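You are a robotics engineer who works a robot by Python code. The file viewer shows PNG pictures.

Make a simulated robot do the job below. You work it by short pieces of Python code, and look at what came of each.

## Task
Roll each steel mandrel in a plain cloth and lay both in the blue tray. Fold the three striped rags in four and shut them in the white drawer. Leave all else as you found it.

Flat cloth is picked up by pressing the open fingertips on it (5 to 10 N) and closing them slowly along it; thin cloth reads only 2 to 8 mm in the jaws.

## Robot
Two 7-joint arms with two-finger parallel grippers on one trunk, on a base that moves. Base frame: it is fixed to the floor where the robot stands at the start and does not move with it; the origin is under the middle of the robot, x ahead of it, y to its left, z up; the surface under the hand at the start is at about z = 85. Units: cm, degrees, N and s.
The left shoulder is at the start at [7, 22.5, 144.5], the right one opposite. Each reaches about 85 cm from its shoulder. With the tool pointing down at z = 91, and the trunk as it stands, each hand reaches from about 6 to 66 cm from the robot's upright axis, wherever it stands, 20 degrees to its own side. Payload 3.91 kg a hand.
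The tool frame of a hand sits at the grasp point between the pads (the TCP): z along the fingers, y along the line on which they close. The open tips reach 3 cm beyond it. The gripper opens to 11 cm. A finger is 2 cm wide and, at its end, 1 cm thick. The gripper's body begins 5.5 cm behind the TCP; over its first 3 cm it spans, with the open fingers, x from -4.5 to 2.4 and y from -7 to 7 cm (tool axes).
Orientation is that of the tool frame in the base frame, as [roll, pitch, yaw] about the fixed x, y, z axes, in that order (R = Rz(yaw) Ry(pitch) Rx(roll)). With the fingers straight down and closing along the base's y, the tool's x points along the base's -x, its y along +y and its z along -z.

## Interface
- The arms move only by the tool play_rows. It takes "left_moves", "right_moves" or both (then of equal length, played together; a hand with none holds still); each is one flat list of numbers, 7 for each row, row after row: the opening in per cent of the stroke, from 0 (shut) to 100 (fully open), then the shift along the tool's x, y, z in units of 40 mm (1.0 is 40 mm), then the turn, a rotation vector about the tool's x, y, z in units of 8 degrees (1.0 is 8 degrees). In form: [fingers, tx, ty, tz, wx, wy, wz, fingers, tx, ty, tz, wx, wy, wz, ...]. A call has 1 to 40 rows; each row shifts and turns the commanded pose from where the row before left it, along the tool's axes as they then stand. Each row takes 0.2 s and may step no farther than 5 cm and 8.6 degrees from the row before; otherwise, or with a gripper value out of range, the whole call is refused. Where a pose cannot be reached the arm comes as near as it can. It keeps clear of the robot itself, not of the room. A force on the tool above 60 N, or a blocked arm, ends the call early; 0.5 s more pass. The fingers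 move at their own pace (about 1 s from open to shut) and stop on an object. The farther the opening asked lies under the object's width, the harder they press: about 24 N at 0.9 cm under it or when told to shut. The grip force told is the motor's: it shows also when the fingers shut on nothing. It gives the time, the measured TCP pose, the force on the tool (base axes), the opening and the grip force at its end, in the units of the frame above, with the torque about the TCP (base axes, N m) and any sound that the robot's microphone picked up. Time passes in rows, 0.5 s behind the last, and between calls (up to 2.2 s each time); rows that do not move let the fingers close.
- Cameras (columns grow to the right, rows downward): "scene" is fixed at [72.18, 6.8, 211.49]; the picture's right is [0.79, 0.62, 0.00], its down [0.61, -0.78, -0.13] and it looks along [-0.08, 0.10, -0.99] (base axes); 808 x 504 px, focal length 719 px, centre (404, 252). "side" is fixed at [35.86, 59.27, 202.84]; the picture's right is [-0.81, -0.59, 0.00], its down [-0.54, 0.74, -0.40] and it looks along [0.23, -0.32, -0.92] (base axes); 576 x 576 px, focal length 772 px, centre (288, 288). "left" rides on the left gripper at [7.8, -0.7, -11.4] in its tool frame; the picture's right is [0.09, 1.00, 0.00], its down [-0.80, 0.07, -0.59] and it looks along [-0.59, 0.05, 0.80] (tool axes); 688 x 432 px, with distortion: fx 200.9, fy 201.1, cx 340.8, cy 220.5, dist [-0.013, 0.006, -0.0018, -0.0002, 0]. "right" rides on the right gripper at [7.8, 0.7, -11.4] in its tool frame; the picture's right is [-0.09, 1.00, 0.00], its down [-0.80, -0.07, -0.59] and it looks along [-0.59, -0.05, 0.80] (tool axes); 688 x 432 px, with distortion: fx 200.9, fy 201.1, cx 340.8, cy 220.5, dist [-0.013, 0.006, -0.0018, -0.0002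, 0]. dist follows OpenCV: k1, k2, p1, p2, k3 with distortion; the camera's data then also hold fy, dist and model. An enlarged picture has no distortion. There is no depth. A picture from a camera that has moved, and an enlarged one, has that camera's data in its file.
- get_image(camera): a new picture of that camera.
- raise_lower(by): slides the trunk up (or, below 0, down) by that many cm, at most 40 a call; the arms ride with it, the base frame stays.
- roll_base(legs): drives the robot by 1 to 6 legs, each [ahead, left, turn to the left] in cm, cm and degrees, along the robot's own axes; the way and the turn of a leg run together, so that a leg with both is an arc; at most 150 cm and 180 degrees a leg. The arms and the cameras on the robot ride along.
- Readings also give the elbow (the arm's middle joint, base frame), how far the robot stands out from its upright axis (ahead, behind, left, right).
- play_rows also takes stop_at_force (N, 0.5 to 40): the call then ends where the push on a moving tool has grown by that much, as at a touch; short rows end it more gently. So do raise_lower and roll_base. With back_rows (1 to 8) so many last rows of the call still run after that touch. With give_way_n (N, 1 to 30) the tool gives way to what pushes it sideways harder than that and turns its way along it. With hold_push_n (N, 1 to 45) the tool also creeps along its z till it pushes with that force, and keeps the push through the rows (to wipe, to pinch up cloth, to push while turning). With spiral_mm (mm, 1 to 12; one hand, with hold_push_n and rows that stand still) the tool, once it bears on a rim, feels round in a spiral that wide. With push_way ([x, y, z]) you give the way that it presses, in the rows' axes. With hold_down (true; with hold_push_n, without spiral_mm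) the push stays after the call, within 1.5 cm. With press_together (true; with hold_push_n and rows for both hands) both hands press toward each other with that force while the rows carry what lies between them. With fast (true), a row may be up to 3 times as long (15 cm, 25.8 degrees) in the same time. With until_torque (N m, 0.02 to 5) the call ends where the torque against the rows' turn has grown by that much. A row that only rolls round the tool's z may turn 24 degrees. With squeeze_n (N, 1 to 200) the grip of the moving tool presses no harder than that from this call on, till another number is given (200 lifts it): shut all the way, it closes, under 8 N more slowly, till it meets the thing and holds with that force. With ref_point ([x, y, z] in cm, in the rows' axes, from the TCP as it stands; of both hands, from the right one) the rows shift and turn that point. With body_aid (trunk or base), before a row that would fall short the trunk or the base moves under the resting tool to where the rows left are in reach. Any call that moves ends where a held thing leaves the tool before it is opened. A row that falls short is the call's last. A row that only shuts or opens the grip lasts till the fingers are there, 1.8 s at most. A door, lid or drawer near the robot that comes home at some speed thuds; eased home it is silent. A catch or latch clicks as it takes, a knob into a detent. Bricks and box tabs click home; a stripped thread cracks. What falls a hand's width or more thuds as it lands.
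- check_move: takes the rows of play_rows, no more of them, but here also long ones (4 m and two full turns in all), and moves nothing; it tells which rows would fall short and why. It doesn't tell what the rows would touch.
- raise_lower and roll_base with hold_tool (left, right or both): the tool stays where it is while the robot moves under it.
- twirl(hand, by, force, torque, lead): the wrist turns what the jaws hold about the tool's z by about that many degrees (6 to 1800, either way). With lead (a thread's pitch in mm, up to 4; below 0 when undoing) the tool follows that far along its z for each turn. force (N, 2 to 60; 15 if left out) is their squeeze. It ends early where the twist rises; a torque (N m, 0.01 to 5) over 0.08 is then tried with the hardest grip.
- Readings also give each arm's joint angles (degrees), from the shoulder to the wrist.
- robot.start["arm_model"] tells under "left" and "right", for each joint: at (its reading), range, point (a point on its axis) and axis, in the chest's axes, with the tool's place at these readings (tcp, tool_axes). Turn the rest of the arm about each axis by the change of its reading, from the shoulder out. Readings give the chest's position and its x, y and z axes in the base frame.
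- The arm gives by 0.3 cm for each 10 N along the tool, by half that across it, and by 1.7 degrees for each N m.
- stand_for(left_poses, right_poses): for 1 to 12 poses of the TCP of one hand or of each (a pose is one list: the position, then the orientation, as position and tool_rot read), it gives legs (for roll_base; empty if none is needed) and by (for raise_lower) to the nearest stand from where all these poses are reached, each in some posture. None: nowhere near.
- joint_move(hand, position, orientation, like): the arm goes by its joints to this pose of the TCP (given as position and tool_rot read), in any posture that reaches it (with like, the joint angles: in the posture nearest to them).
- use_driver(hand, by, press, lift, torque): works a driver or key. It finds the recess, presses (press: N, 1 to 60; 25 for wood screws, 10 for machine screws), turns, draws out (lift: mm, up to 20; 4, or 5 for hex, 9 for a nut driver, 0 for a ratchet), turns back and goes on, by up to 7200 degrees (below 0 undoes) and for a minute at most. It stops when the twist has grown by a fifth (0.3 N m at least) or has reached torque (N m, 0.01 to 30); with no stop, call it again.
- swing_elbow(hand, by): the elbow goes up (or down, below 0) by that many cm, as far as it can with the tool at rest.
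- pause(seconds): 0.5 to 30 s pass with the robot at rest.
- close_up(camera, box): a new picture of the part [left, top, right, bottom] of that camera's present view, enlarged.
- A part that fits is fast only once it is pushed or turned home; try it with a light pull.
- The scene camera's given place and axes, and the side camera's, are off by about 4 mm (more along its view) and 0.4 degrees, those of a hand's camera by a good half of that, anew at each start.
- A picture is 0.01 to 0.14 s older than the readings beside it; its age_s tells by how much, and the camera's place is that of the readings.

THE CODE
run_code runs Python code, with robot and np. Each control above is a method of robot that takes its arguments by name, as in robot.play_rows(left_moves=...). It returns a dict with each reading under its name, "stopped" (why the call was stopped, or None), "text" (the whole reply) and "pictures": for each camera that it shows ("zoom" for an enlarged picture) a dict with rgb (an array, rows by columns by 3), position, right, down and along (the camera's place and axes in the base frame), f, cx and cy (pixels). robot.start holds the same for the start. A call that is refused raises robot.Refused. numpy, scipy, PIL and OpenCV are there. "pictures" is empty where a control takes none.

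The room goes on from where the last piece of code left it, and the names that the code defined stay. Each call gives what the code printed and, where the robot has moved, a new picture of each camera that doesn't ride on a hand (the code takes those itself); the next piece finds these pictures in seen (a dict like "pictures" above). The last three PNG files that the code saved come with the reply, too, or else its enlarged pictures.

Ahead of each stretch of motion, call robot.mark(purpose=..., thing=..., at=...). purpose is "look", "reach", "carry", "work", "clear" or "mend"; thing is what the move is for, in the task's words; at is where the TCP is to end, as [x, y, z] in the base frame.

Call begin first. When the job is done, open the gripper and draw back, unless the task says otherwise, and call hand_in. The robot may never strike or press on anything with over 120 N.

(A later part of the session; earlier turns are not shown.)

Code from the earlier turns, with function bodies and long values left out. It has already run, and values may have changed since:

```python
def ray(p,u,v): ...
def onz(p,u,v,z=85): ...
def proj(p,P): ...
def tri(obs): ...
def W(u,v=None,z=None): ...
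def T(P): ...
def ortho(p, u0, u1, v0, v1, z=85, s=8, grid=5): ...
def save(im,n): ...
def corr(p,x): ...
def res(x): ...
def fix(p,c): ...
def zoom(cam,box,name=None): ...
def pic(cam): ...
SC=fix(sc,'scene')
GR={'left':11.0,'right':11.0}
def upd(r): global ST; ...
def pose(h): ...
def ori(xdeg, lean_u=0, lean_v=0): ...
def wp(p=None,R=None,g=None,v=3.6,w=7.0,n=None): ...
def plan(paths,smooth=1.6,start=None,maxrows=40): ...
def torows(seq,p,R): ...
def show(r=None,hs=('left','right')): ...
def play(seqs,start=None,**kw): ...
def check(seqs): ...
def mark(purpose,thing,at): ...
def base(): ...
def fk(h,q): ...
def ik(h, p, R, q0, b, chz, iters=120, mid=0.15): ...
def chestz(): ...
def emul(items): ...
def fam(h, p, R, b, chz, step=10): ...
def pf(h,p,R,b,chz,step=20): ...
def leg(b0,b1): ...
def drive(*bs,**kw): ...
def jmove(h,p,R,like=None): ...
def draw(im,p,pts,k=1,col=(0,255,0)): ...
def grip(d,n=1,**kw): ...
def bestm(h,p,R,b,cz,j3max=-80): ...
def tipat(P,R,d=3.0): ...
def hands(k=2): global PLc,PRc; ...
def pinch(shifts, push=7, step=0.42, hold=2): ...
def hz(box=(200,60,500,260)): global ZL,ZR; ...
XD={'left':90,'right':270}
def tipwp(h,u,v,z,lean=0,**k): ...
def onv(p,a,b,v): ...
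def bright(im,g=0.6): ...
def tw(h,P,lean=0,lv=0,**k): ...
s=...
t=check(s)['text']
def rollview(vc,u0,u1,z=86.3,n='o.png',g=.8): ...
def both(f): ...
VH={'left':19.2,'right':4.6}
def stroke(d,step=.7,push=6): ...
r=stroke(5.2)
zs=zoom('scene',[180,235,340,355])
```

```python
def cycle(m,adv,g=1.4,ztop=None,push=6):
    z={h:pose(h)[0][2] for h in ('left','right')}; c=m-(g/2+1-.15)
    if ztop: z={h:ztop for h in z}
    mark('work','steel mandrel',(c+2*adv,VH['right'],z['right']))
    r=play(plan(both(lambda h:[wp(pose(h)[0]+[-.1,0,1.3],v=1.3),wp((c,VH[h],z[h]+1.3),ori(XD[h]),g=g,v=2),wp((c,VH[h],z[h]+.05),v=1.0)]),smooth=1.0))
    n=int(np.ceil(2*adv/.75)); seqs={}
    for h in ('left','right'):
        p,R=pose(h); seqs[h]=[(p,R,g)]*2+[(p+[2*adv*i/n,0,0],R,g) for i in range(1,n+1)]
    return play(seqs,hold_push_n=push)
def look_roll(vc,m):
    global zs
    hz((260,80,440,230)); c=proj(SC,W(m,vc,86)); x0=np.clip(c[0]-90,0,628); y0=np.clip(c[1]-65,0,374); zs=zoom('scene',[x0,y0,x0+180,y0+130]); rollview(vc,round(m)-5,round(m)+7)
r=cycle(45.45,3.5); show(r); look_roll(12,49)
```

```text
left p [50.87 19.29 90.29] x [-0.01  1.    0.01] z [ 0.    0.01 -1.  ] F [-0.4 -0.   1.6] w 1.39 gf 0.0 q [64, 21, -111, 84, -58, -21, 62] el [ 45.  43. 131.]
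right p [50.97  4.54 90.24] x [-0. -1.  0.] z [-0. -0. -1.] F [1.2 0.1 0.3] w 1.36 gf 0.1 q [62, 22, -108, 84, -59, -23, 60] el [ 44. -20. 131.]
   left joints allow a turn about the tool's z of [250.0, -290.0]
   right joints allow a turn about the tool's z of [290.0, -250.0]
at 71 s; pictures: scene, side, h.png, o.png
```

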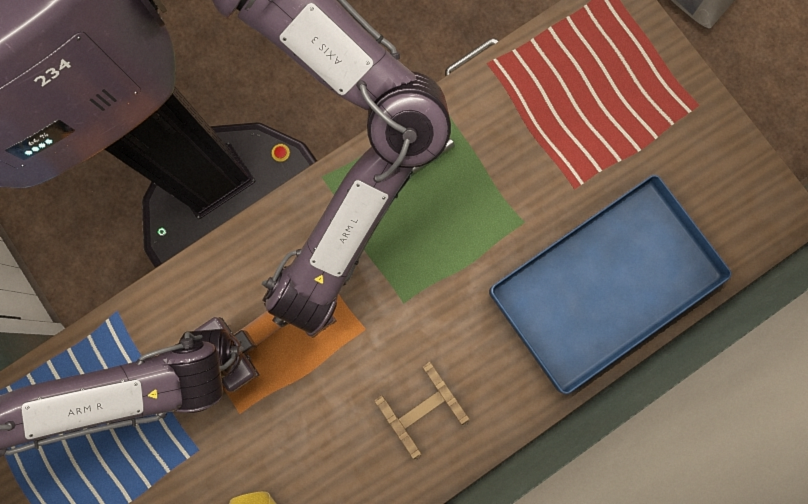

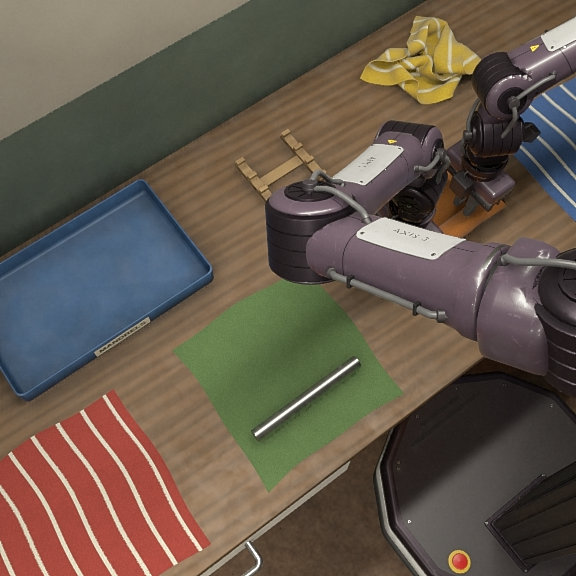

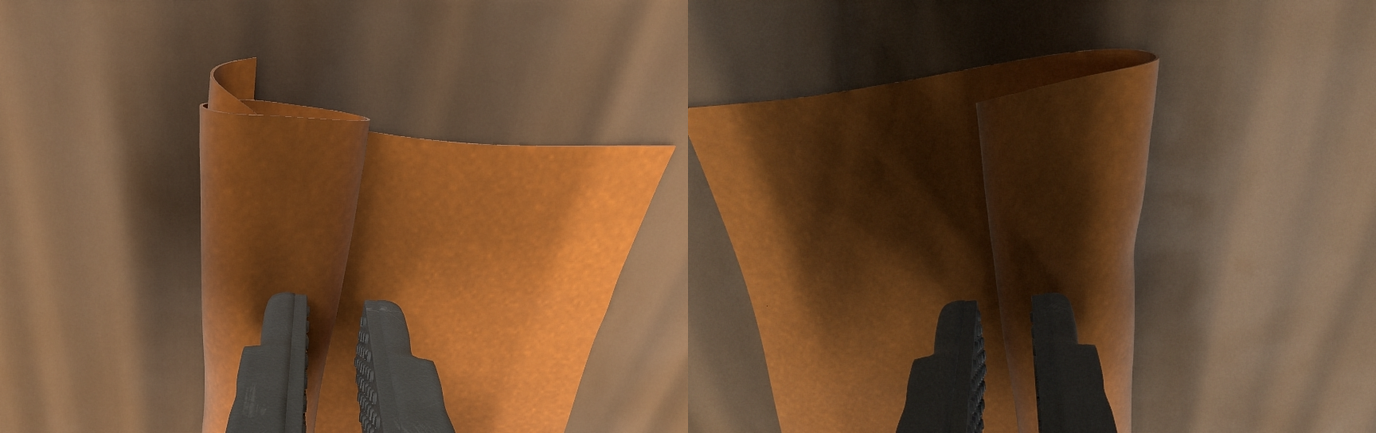

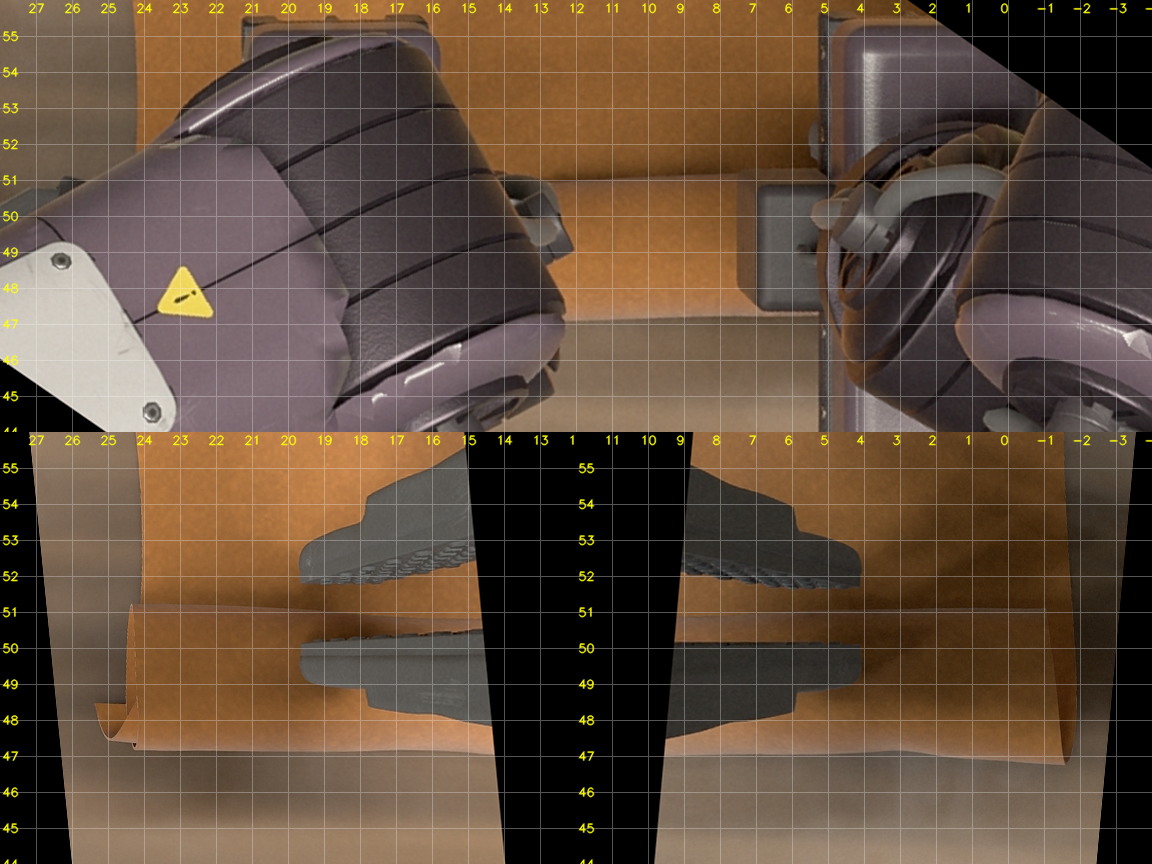

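```python
r=cycle(48.7,3.4,ztop=90.4); show(r); look_roll(12,52)
```

```text
left p [54.   19.17 90.47] x [0. 1. 0.] z [ 0. -0. -1.] F [-0.9 -0.6  6. ] w 1.39 gf 0.0 q [64, 19, -108, 78, -58, -18, 58] el [ 45.  42. 132.]
right p [53.92  4.62 90.38] x [-0. -1.  0.] z [-0. -0. -1.] F [1.2 0.1 7.9] w 1.36 gf 0.1 q [63, 20, -106, 78, -60, -20, 56] el [ 44. -19. 131.]
   left joints allow a turn about the tool's z of [250.0, -280.0]
   right joints allow a turn about the tool's z of [280.0, -250.0]
at 78 s; pictures: scene, side, h.png, o.png
```

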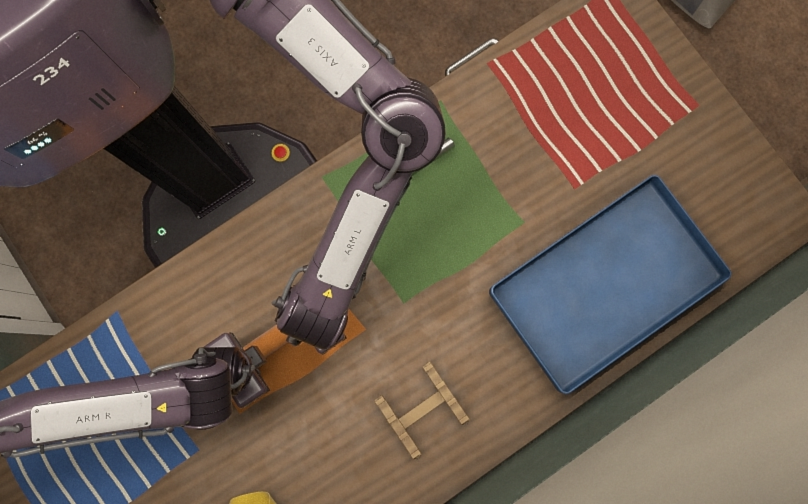

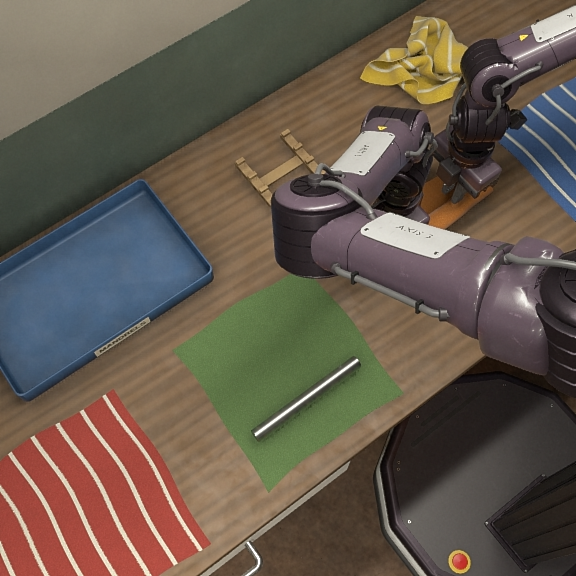

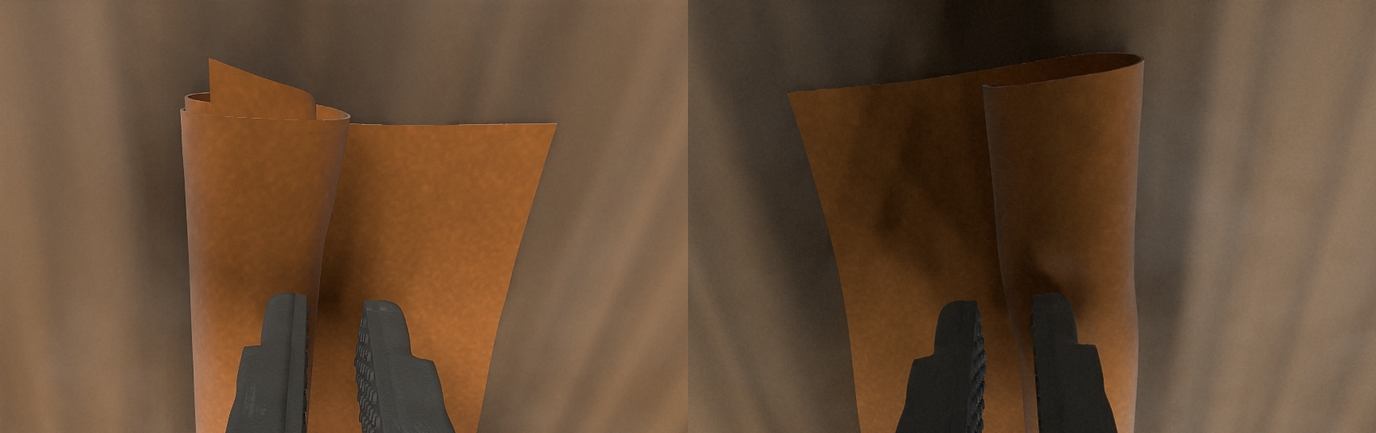

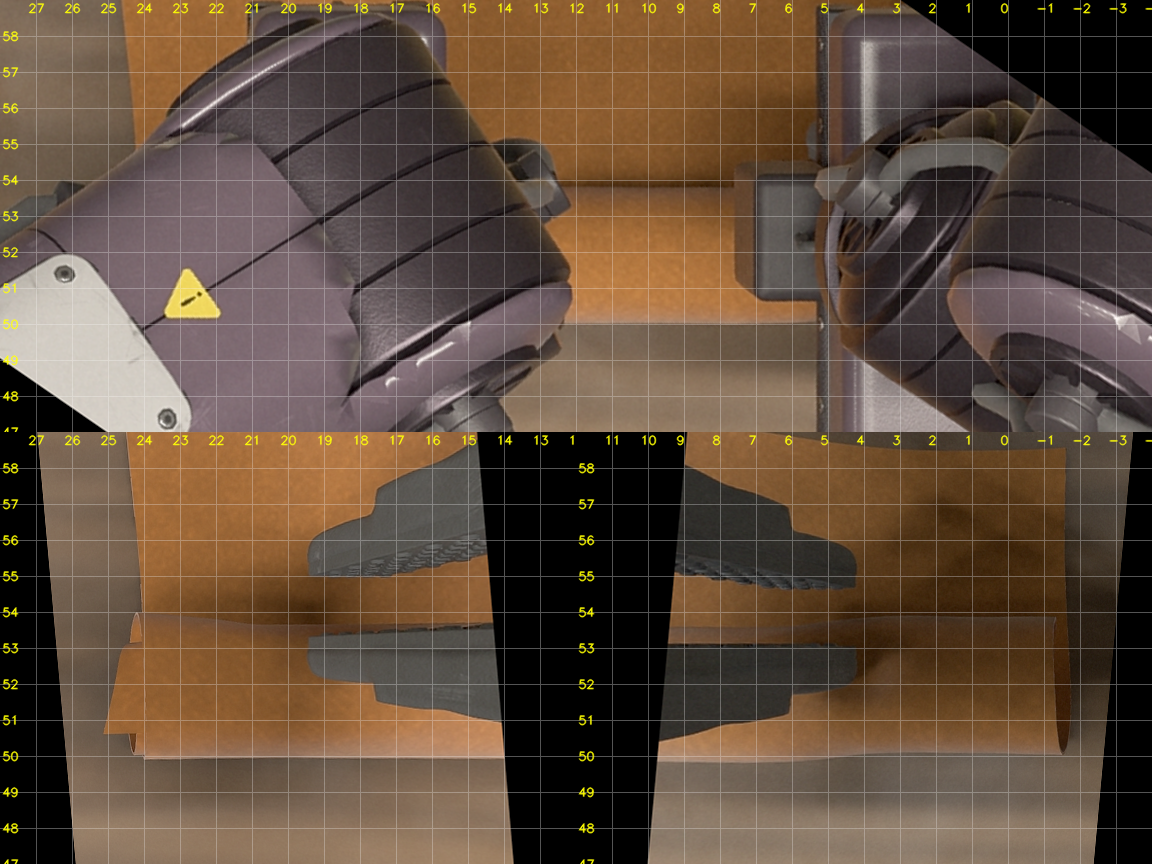

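```python
r=cycle(52.0,3.4,ztop=90.45); show(r)
r=cycle(55.35,3.3,ztop=90.5); show(r); look_roll(12,58)
```

```text
left p [57.25 19.19 90.47] x [0. 1. 0.] z [-0.  0. -1.] F [-2.1  0.3  8.2] w 1.39 gf 0.4 q [64, 16, -106, 70, -59, -15, 53] el [ 45.  41. 131.]
right p [57.22  4.61 90.42] x [ 0.01 -1.   -0.  ] z [ 0.01  0.   -1.  ] F [ 0.3 -1.1  5. ] w 1.33 gf 0.0 q [63, 17, -104, 70, -60, -17, 51] el [ 45. -18. 131.]
   left joints allow a turn about the tool's z of [250.0, -270.0]
   right joints allow a turn about the tool's z of [270.0, -250.0]
left p [60.44 19.21 90.06] x [ 0.  1. -0.] z [ 0. -0. -1.] F [-1.  -0.1  1.6] w 1.39 gf 0.1 q [64, 13, -105, 61, -59, -12, 48] el [ 45.  39. 131.]
right p [60.42  4.64 89.92] x [ 0. -1.  0.] z [-0. -0. -1.] F [-0.3 -0.2  0.5] w 1.36 gf 0.0 q [63, 13, -103, 60, -60, -14, 46] el [ 45. -15. 131.]
   left joints allow a turn about the tool's z of [250.0, -260.0]
   right joints allow a turn about the tool's z of [260.0, -250.0]
at 87 s; pictures: scene, side, h.png, o.png
```

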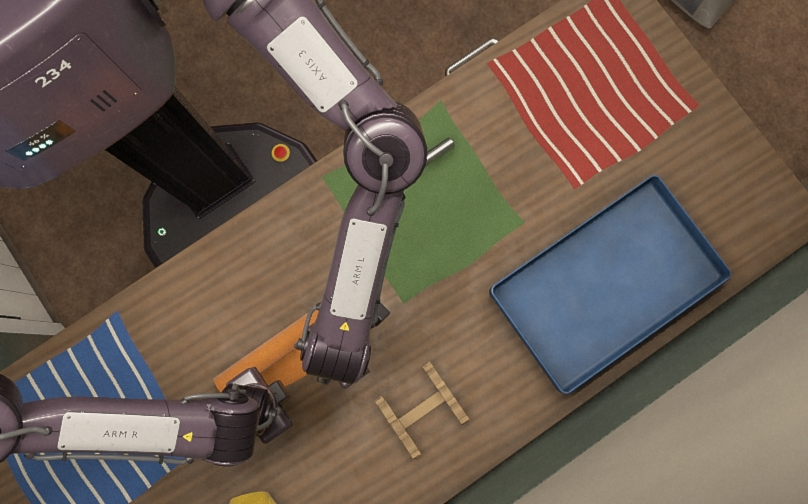

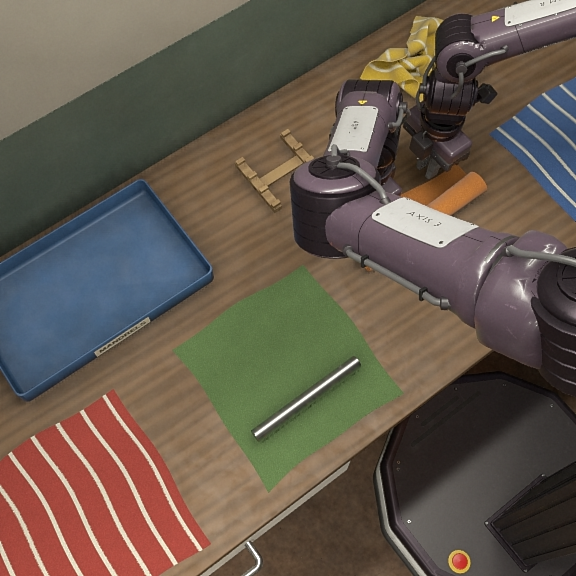

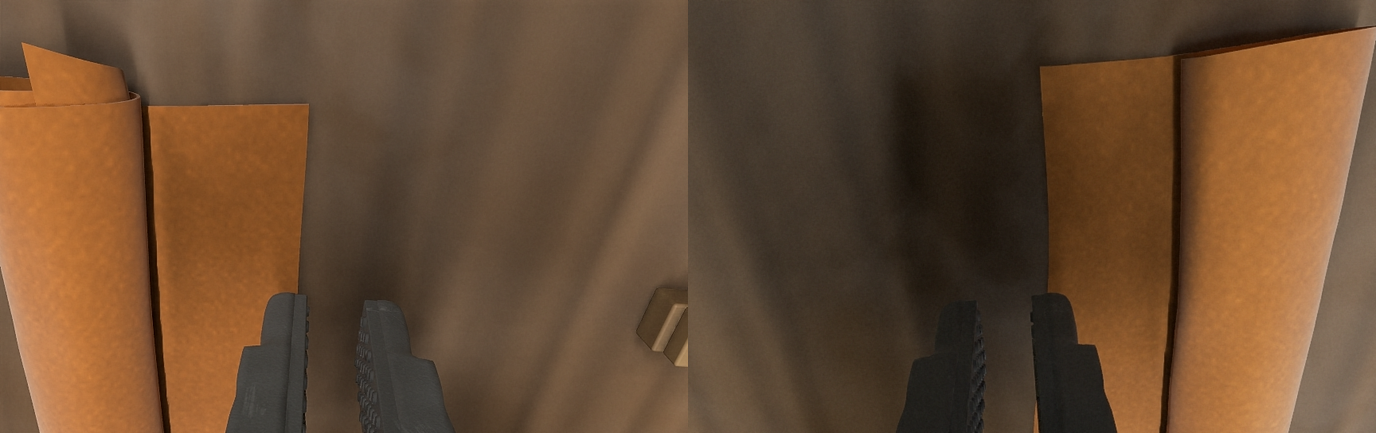

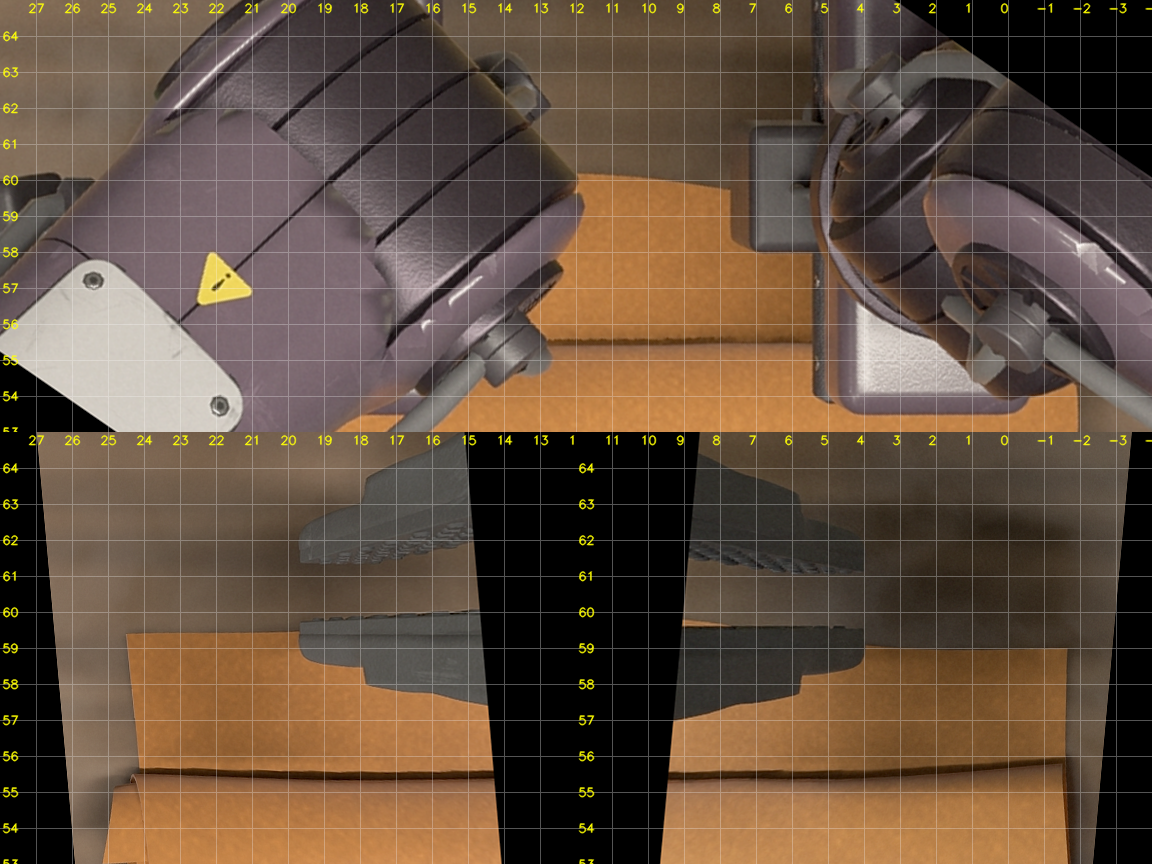

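```python
zs=zoom('scene',[190,280,370,410]); save(bright(ortho(zs,48,62,-4,28,z=86.3,s=36,grid=1),.8),'o0.png')
r=cycle(53.5,3.4,ztop=90.5); show(r); look_roll(12,55)
```

```text
left p [58.71 19.16 90.5 ] x [-0.01  1.    0.  ] z [-0.  0. -1.] F [-0.9  0.7  4.9] w 1.39 gf 0.1 q [63, 15, -103, 66, -61, -16, 50] el [ 45.  41. 131.]
right p [58.82  4.57 90.39] x [-0. -1. -0.] z [-0.  0. -1.] F [ 0.9 -1.7  5.2] w 1.33 gf 0.1 q [62, 16, -100, 66, -61, -17, 48] el [ 45. -17. 130.]
   left joints allow a turn about the tool's z of [250.0, -270.0]
   right joints allow a turn about the tool's z of [270.0, -250.0]
at 92 s; pictures: scene, side, o0.png, h.png, o.png
```

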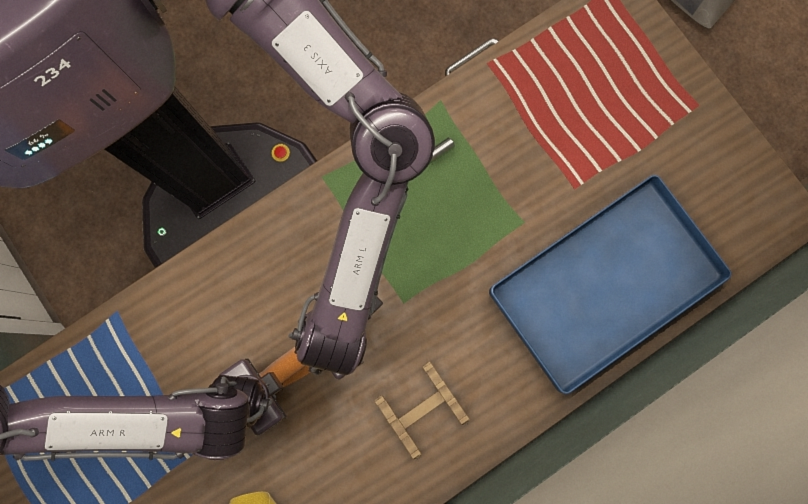

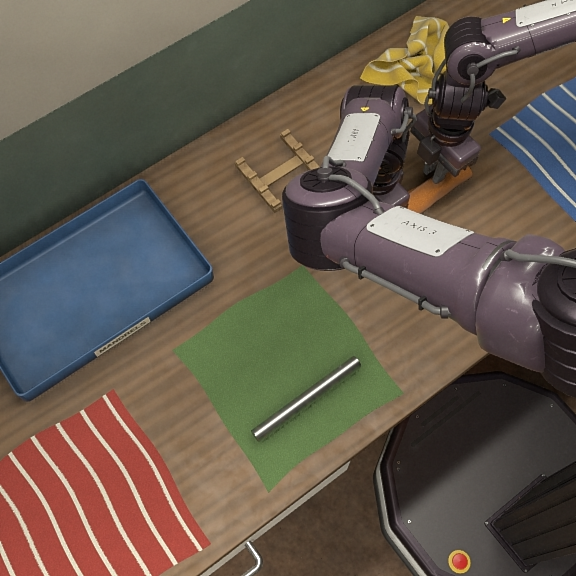

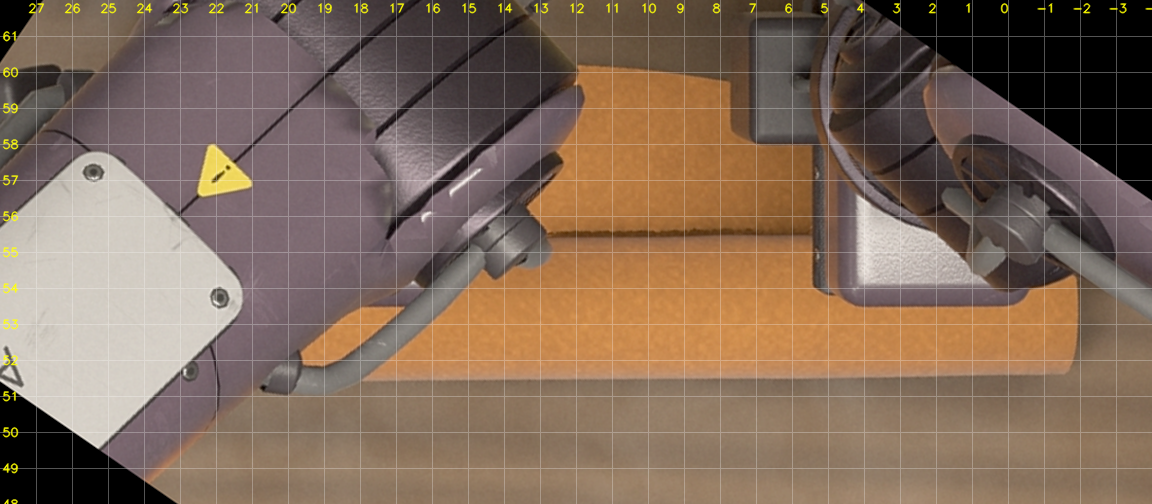

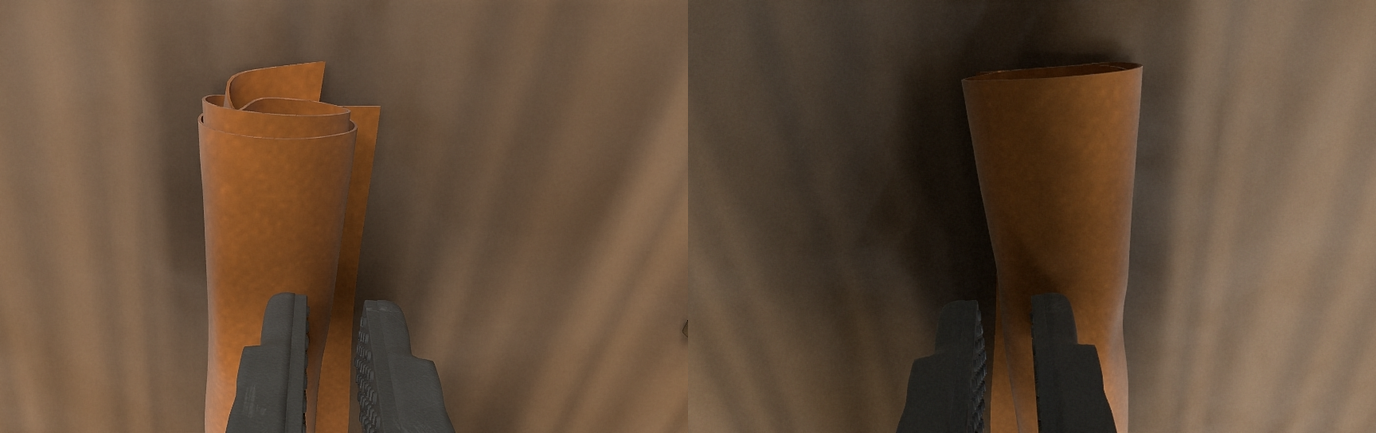

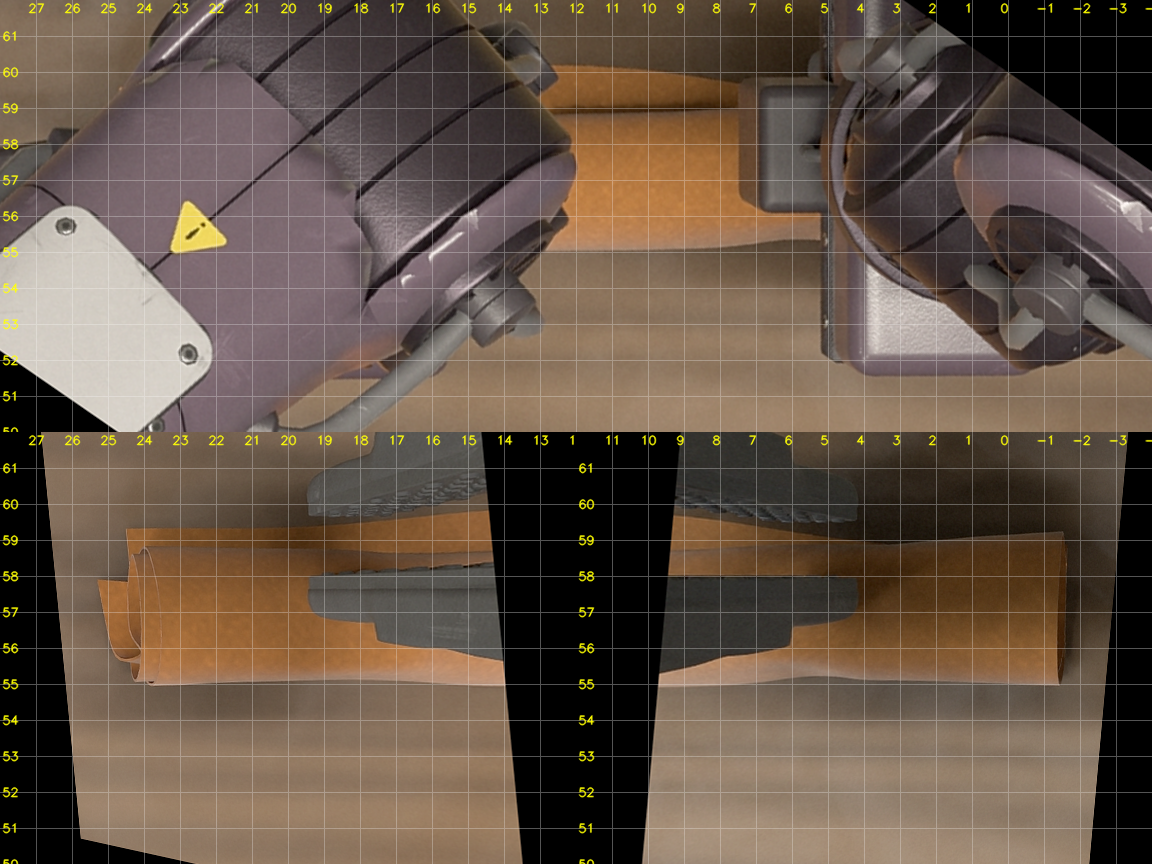

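```python
def restep(h,c,z,push=6,g=None):
    p=pose(h)[0]
    play(plan({h:[wp(p+[0,0,1.2],v=1.2),wp((c,VH[h],z+1.2),ori(XD[h]),g=g,v=2),wp((c,VH[h],z-.12),v=1.0)]},smooth=1.0))
mark('work','steel mandrel',(58.5,4.6,90.4))
restep('left',55.4,90.5); show(hs=['left']); restep('right',55.4,90.4); show(hs=['right'])
r=stroke(3.1); show(r); look_roll(12,57)
```

```text
left p [55.39 19.25 90.5 ] x [-0.  1.  0.] z [ 0.01  0.   -1.  ] F [-0.1  2.3  9.6] w 1.36 gf 0.1 q [62, 19, -103, 74, -61, -20, 53] el [ 44.  42. 130.]
right p [55.36  4.57 90.44] x [-0. -1.  0.] z [ 0. -0. -1.] F [-0.1 -1.7  7.5] w 1.33 gf 0.1 q [60, 19, -100, 74, -62, -22, 52] el [ 44. -19. 130.]
left p [58.5  19.24 90.35] x [0. 1. 0.] z [ 0.  0. -1.] F [-2.1  0.1  0.7] w 1.39 gf 0.0 q [62, 16, -102, 66, -61, -17, 49] el [ 45.  41. 130.]
right p [58.47  4.59 90.31] x [ 0. -1.  0.] z [-0. -0. -1.] F [-1.1 -0.5  1.8] w 1.36 gf 0.3 q [61, 16, -100, 66, -62, -18, 48] el [ 44. -17. 130.]
   left joints allow a turn about the tool's z of [250.0, -270.0]
   right joints allow a turn about the tool's z of [270.0, -250.0]
at 97 s; pictures: scene, side, h.png, o.png
```

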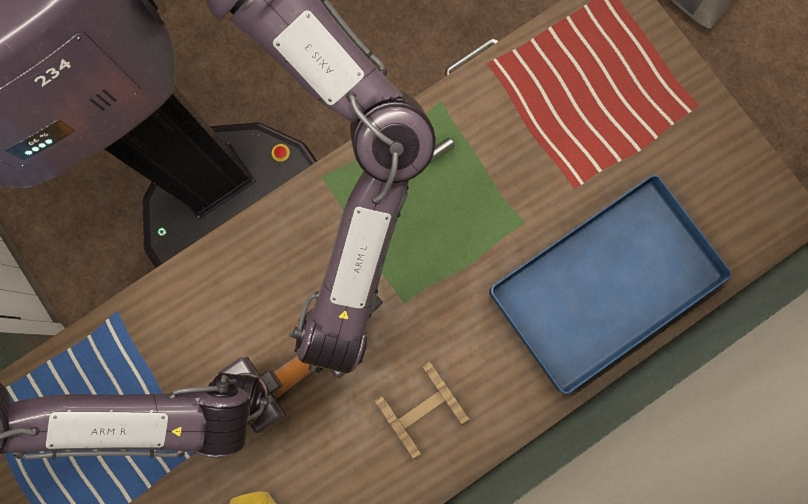

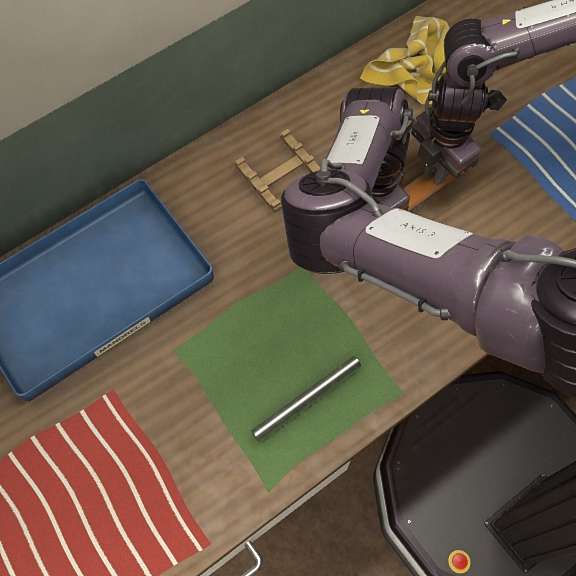

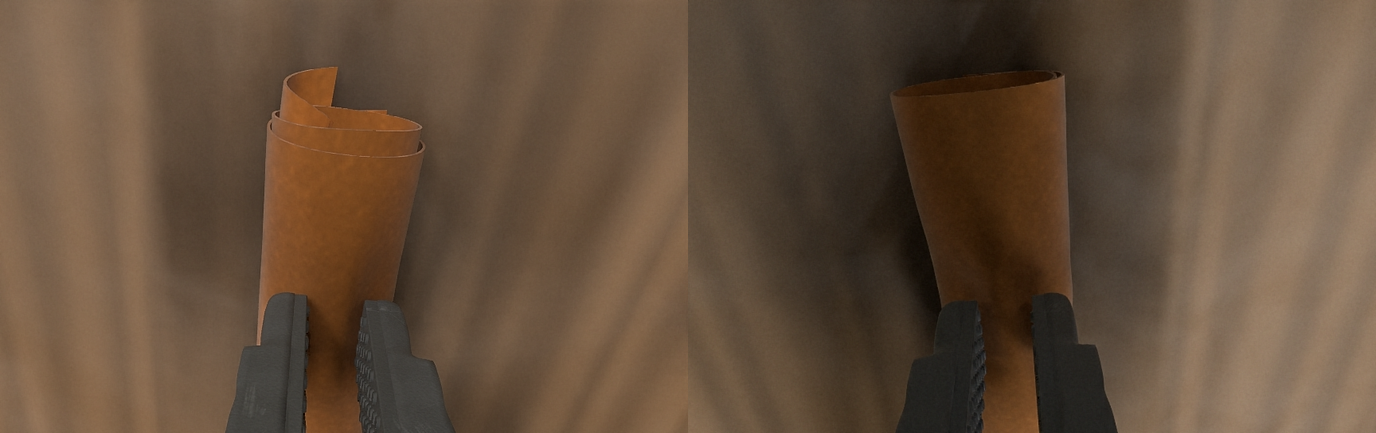

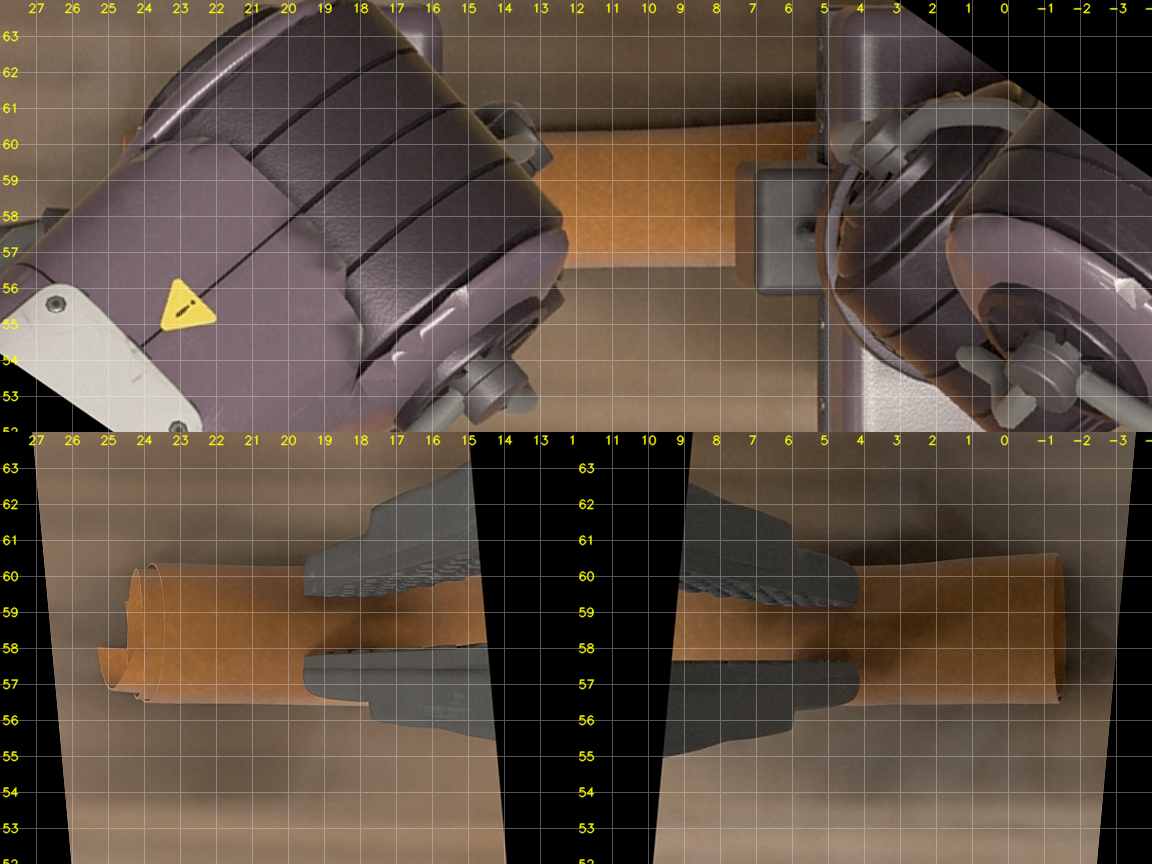

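```python
mark('clear','steel mandrel',(58,4.6,95))
r=play(plan(both(lambda h:[wp(pose(h)[0]+[0,0,.7],v=.35),wp(pose(h)[0]+[-1,0,5],g=3.2,v=2)]),smooth=1.0)); show(r); look_roll(12,57)
```

```text
left p [57.45 19.27 95.35] x [ 0.  1. -0.] z [ 0.01 -0.   -1.  ] F [ 1.3 -0.1  1.2] w 3.19 gf 0.0 q [66, 21, -99, 78, -67, -19, 55] el [ 45.  43. 132.]
right p [57.48  4.57 95.23] x [ 0. -1.  0.] z [-0. -0. -1.] F [-0.6 -1.5 -0.5] w 3.25 gf 0.0 q [64, 21, -96, 77, -69, -20, 54] el [ 45. -19. 132.]
   left joints allow a turn about the tool's z of [250.0, -130.0]
   right joints allow a turn about the tool's z of [130.0, -250.0]
at 98 s; pictures: scene, side, h.png, o.png
```

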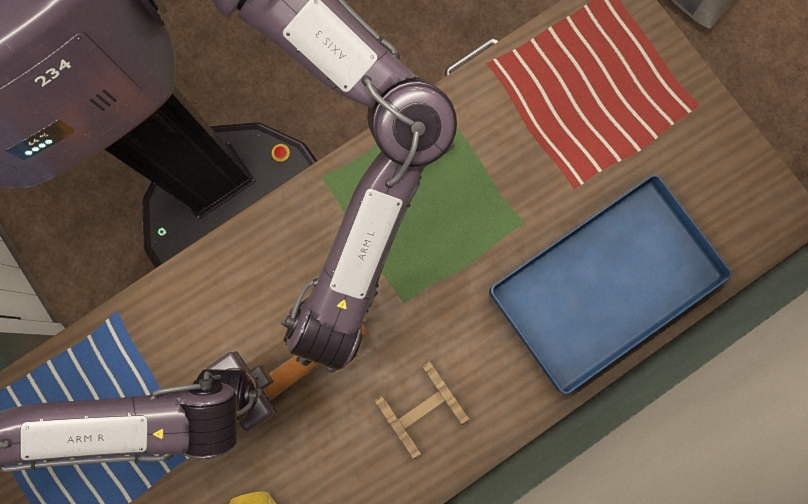

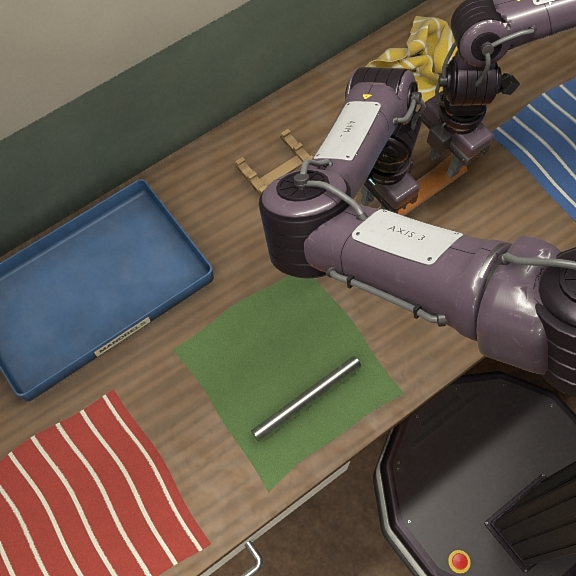

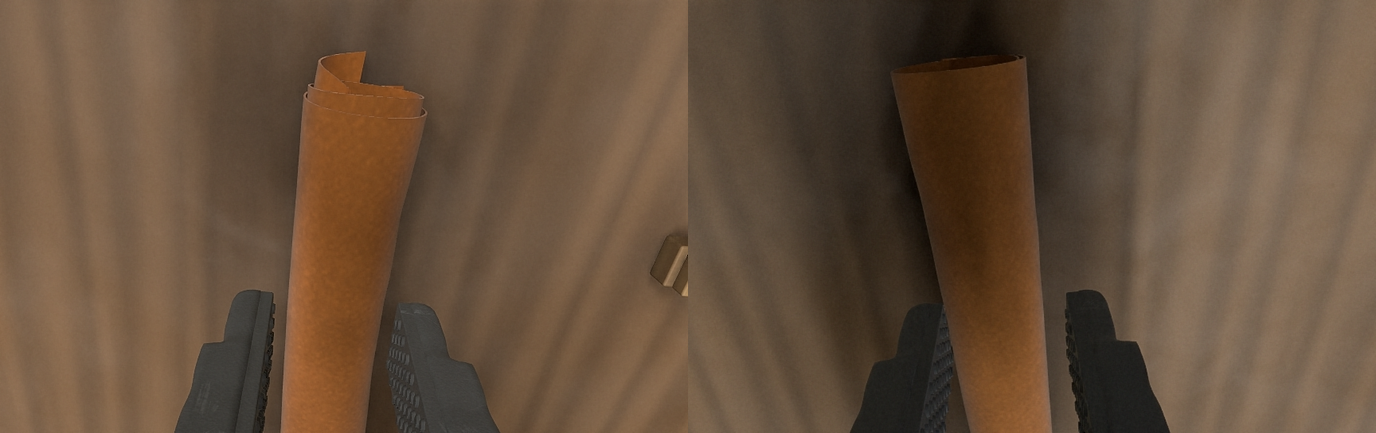

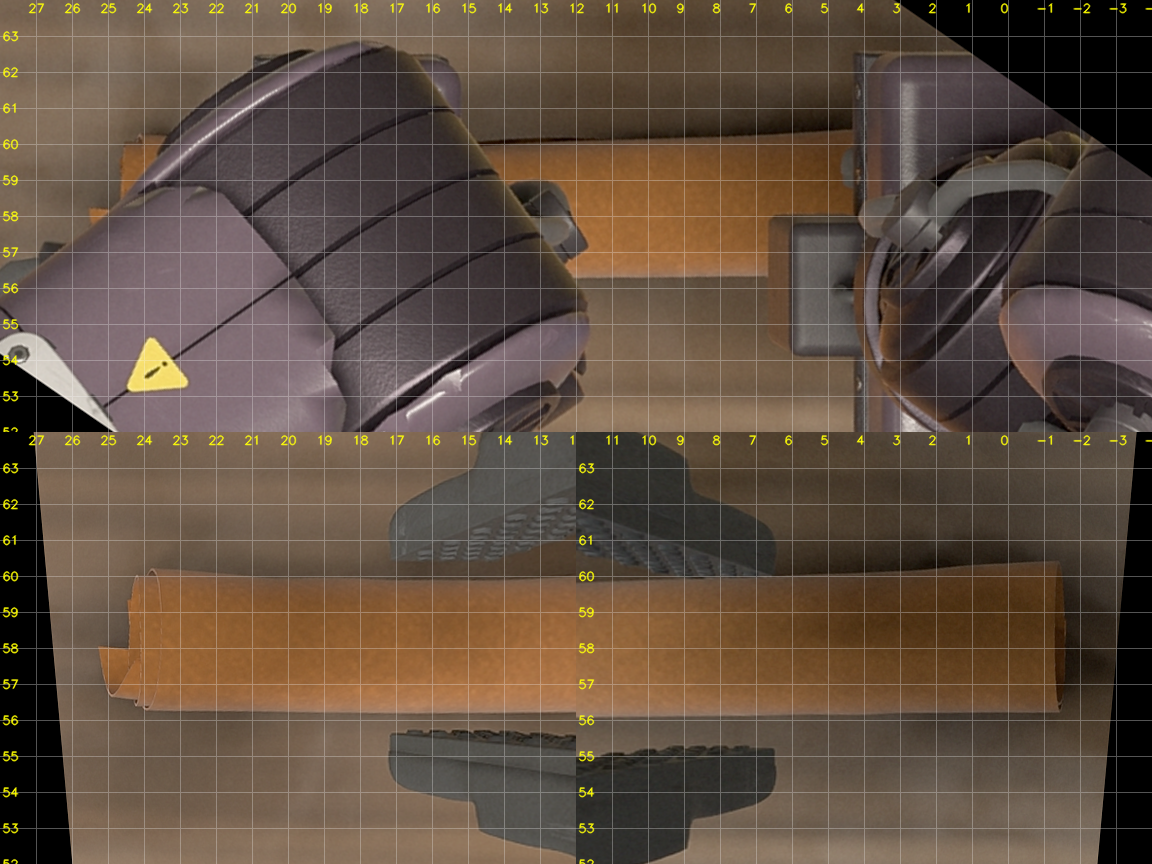

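```python
mark('reach','plain cloth',(35.3,38.5,89.2))
r=drive((12,46,0))
s=plan({'right':[wp((36.5,38.3,94),ori(270),g=3.2),wp((35.3,38.3,92)),wp((35.3,38.3,89.2),v=1.5)],
        'left':[wp((36.8,54,94),ori(90),g=3.2),wp((35.6,54,92)),wp((35.6,54,89.2),v=1.5)]})
t=check(s)['text']; print(t,len(s['left']))
if t.startswith('every'):
    r=play(s); show(r); PLc=pic('left');PRc=pic('right')
    save(np.hstack([ortho(PLc,28,48,44,66,z=85.1,s=30,grid=1),ortho(PRc,28,48,26,48,z=85.1,s=30,grid=1)]),'o.png')
    zs=zoom('scene',[190,280,400,420]); save(bright(ortho(zs,50,64,-4,28,z=86.3,s=36,grid=1),.8),'o0.png')
```

```text
base [11.99 46.26 -0.1 ] stands out [54.0, 26.0, 39.0, 38.0] None
every row is in reach 10
left p [35.53 53.9  89.2 ] x [0.01 1.   0.  ] z [ 0.  0. -1.] F [0.4 0.  2.5] w 3.19 gf 0.0 q [50, 29, -110, 104, -57, -43, 69] el [ 40.  81. 127.]
right p [35.26 38.18 89.21] x [-0. -1. -0.] z [ 0.  0. -1.] F [0.4 0.2 1.6] w 3.25 gf 0.1 q [49, 30, -108, 104, -57, -44, 67] el [ 39.  10. 126.]
   left joints allow a turn about the tool's z of [260.0, -290.0]
   right joints allow a turn about the tool's z of [290.0, -260.0]
at 103 s; pictures: scene, side, o.png, o0.png
```

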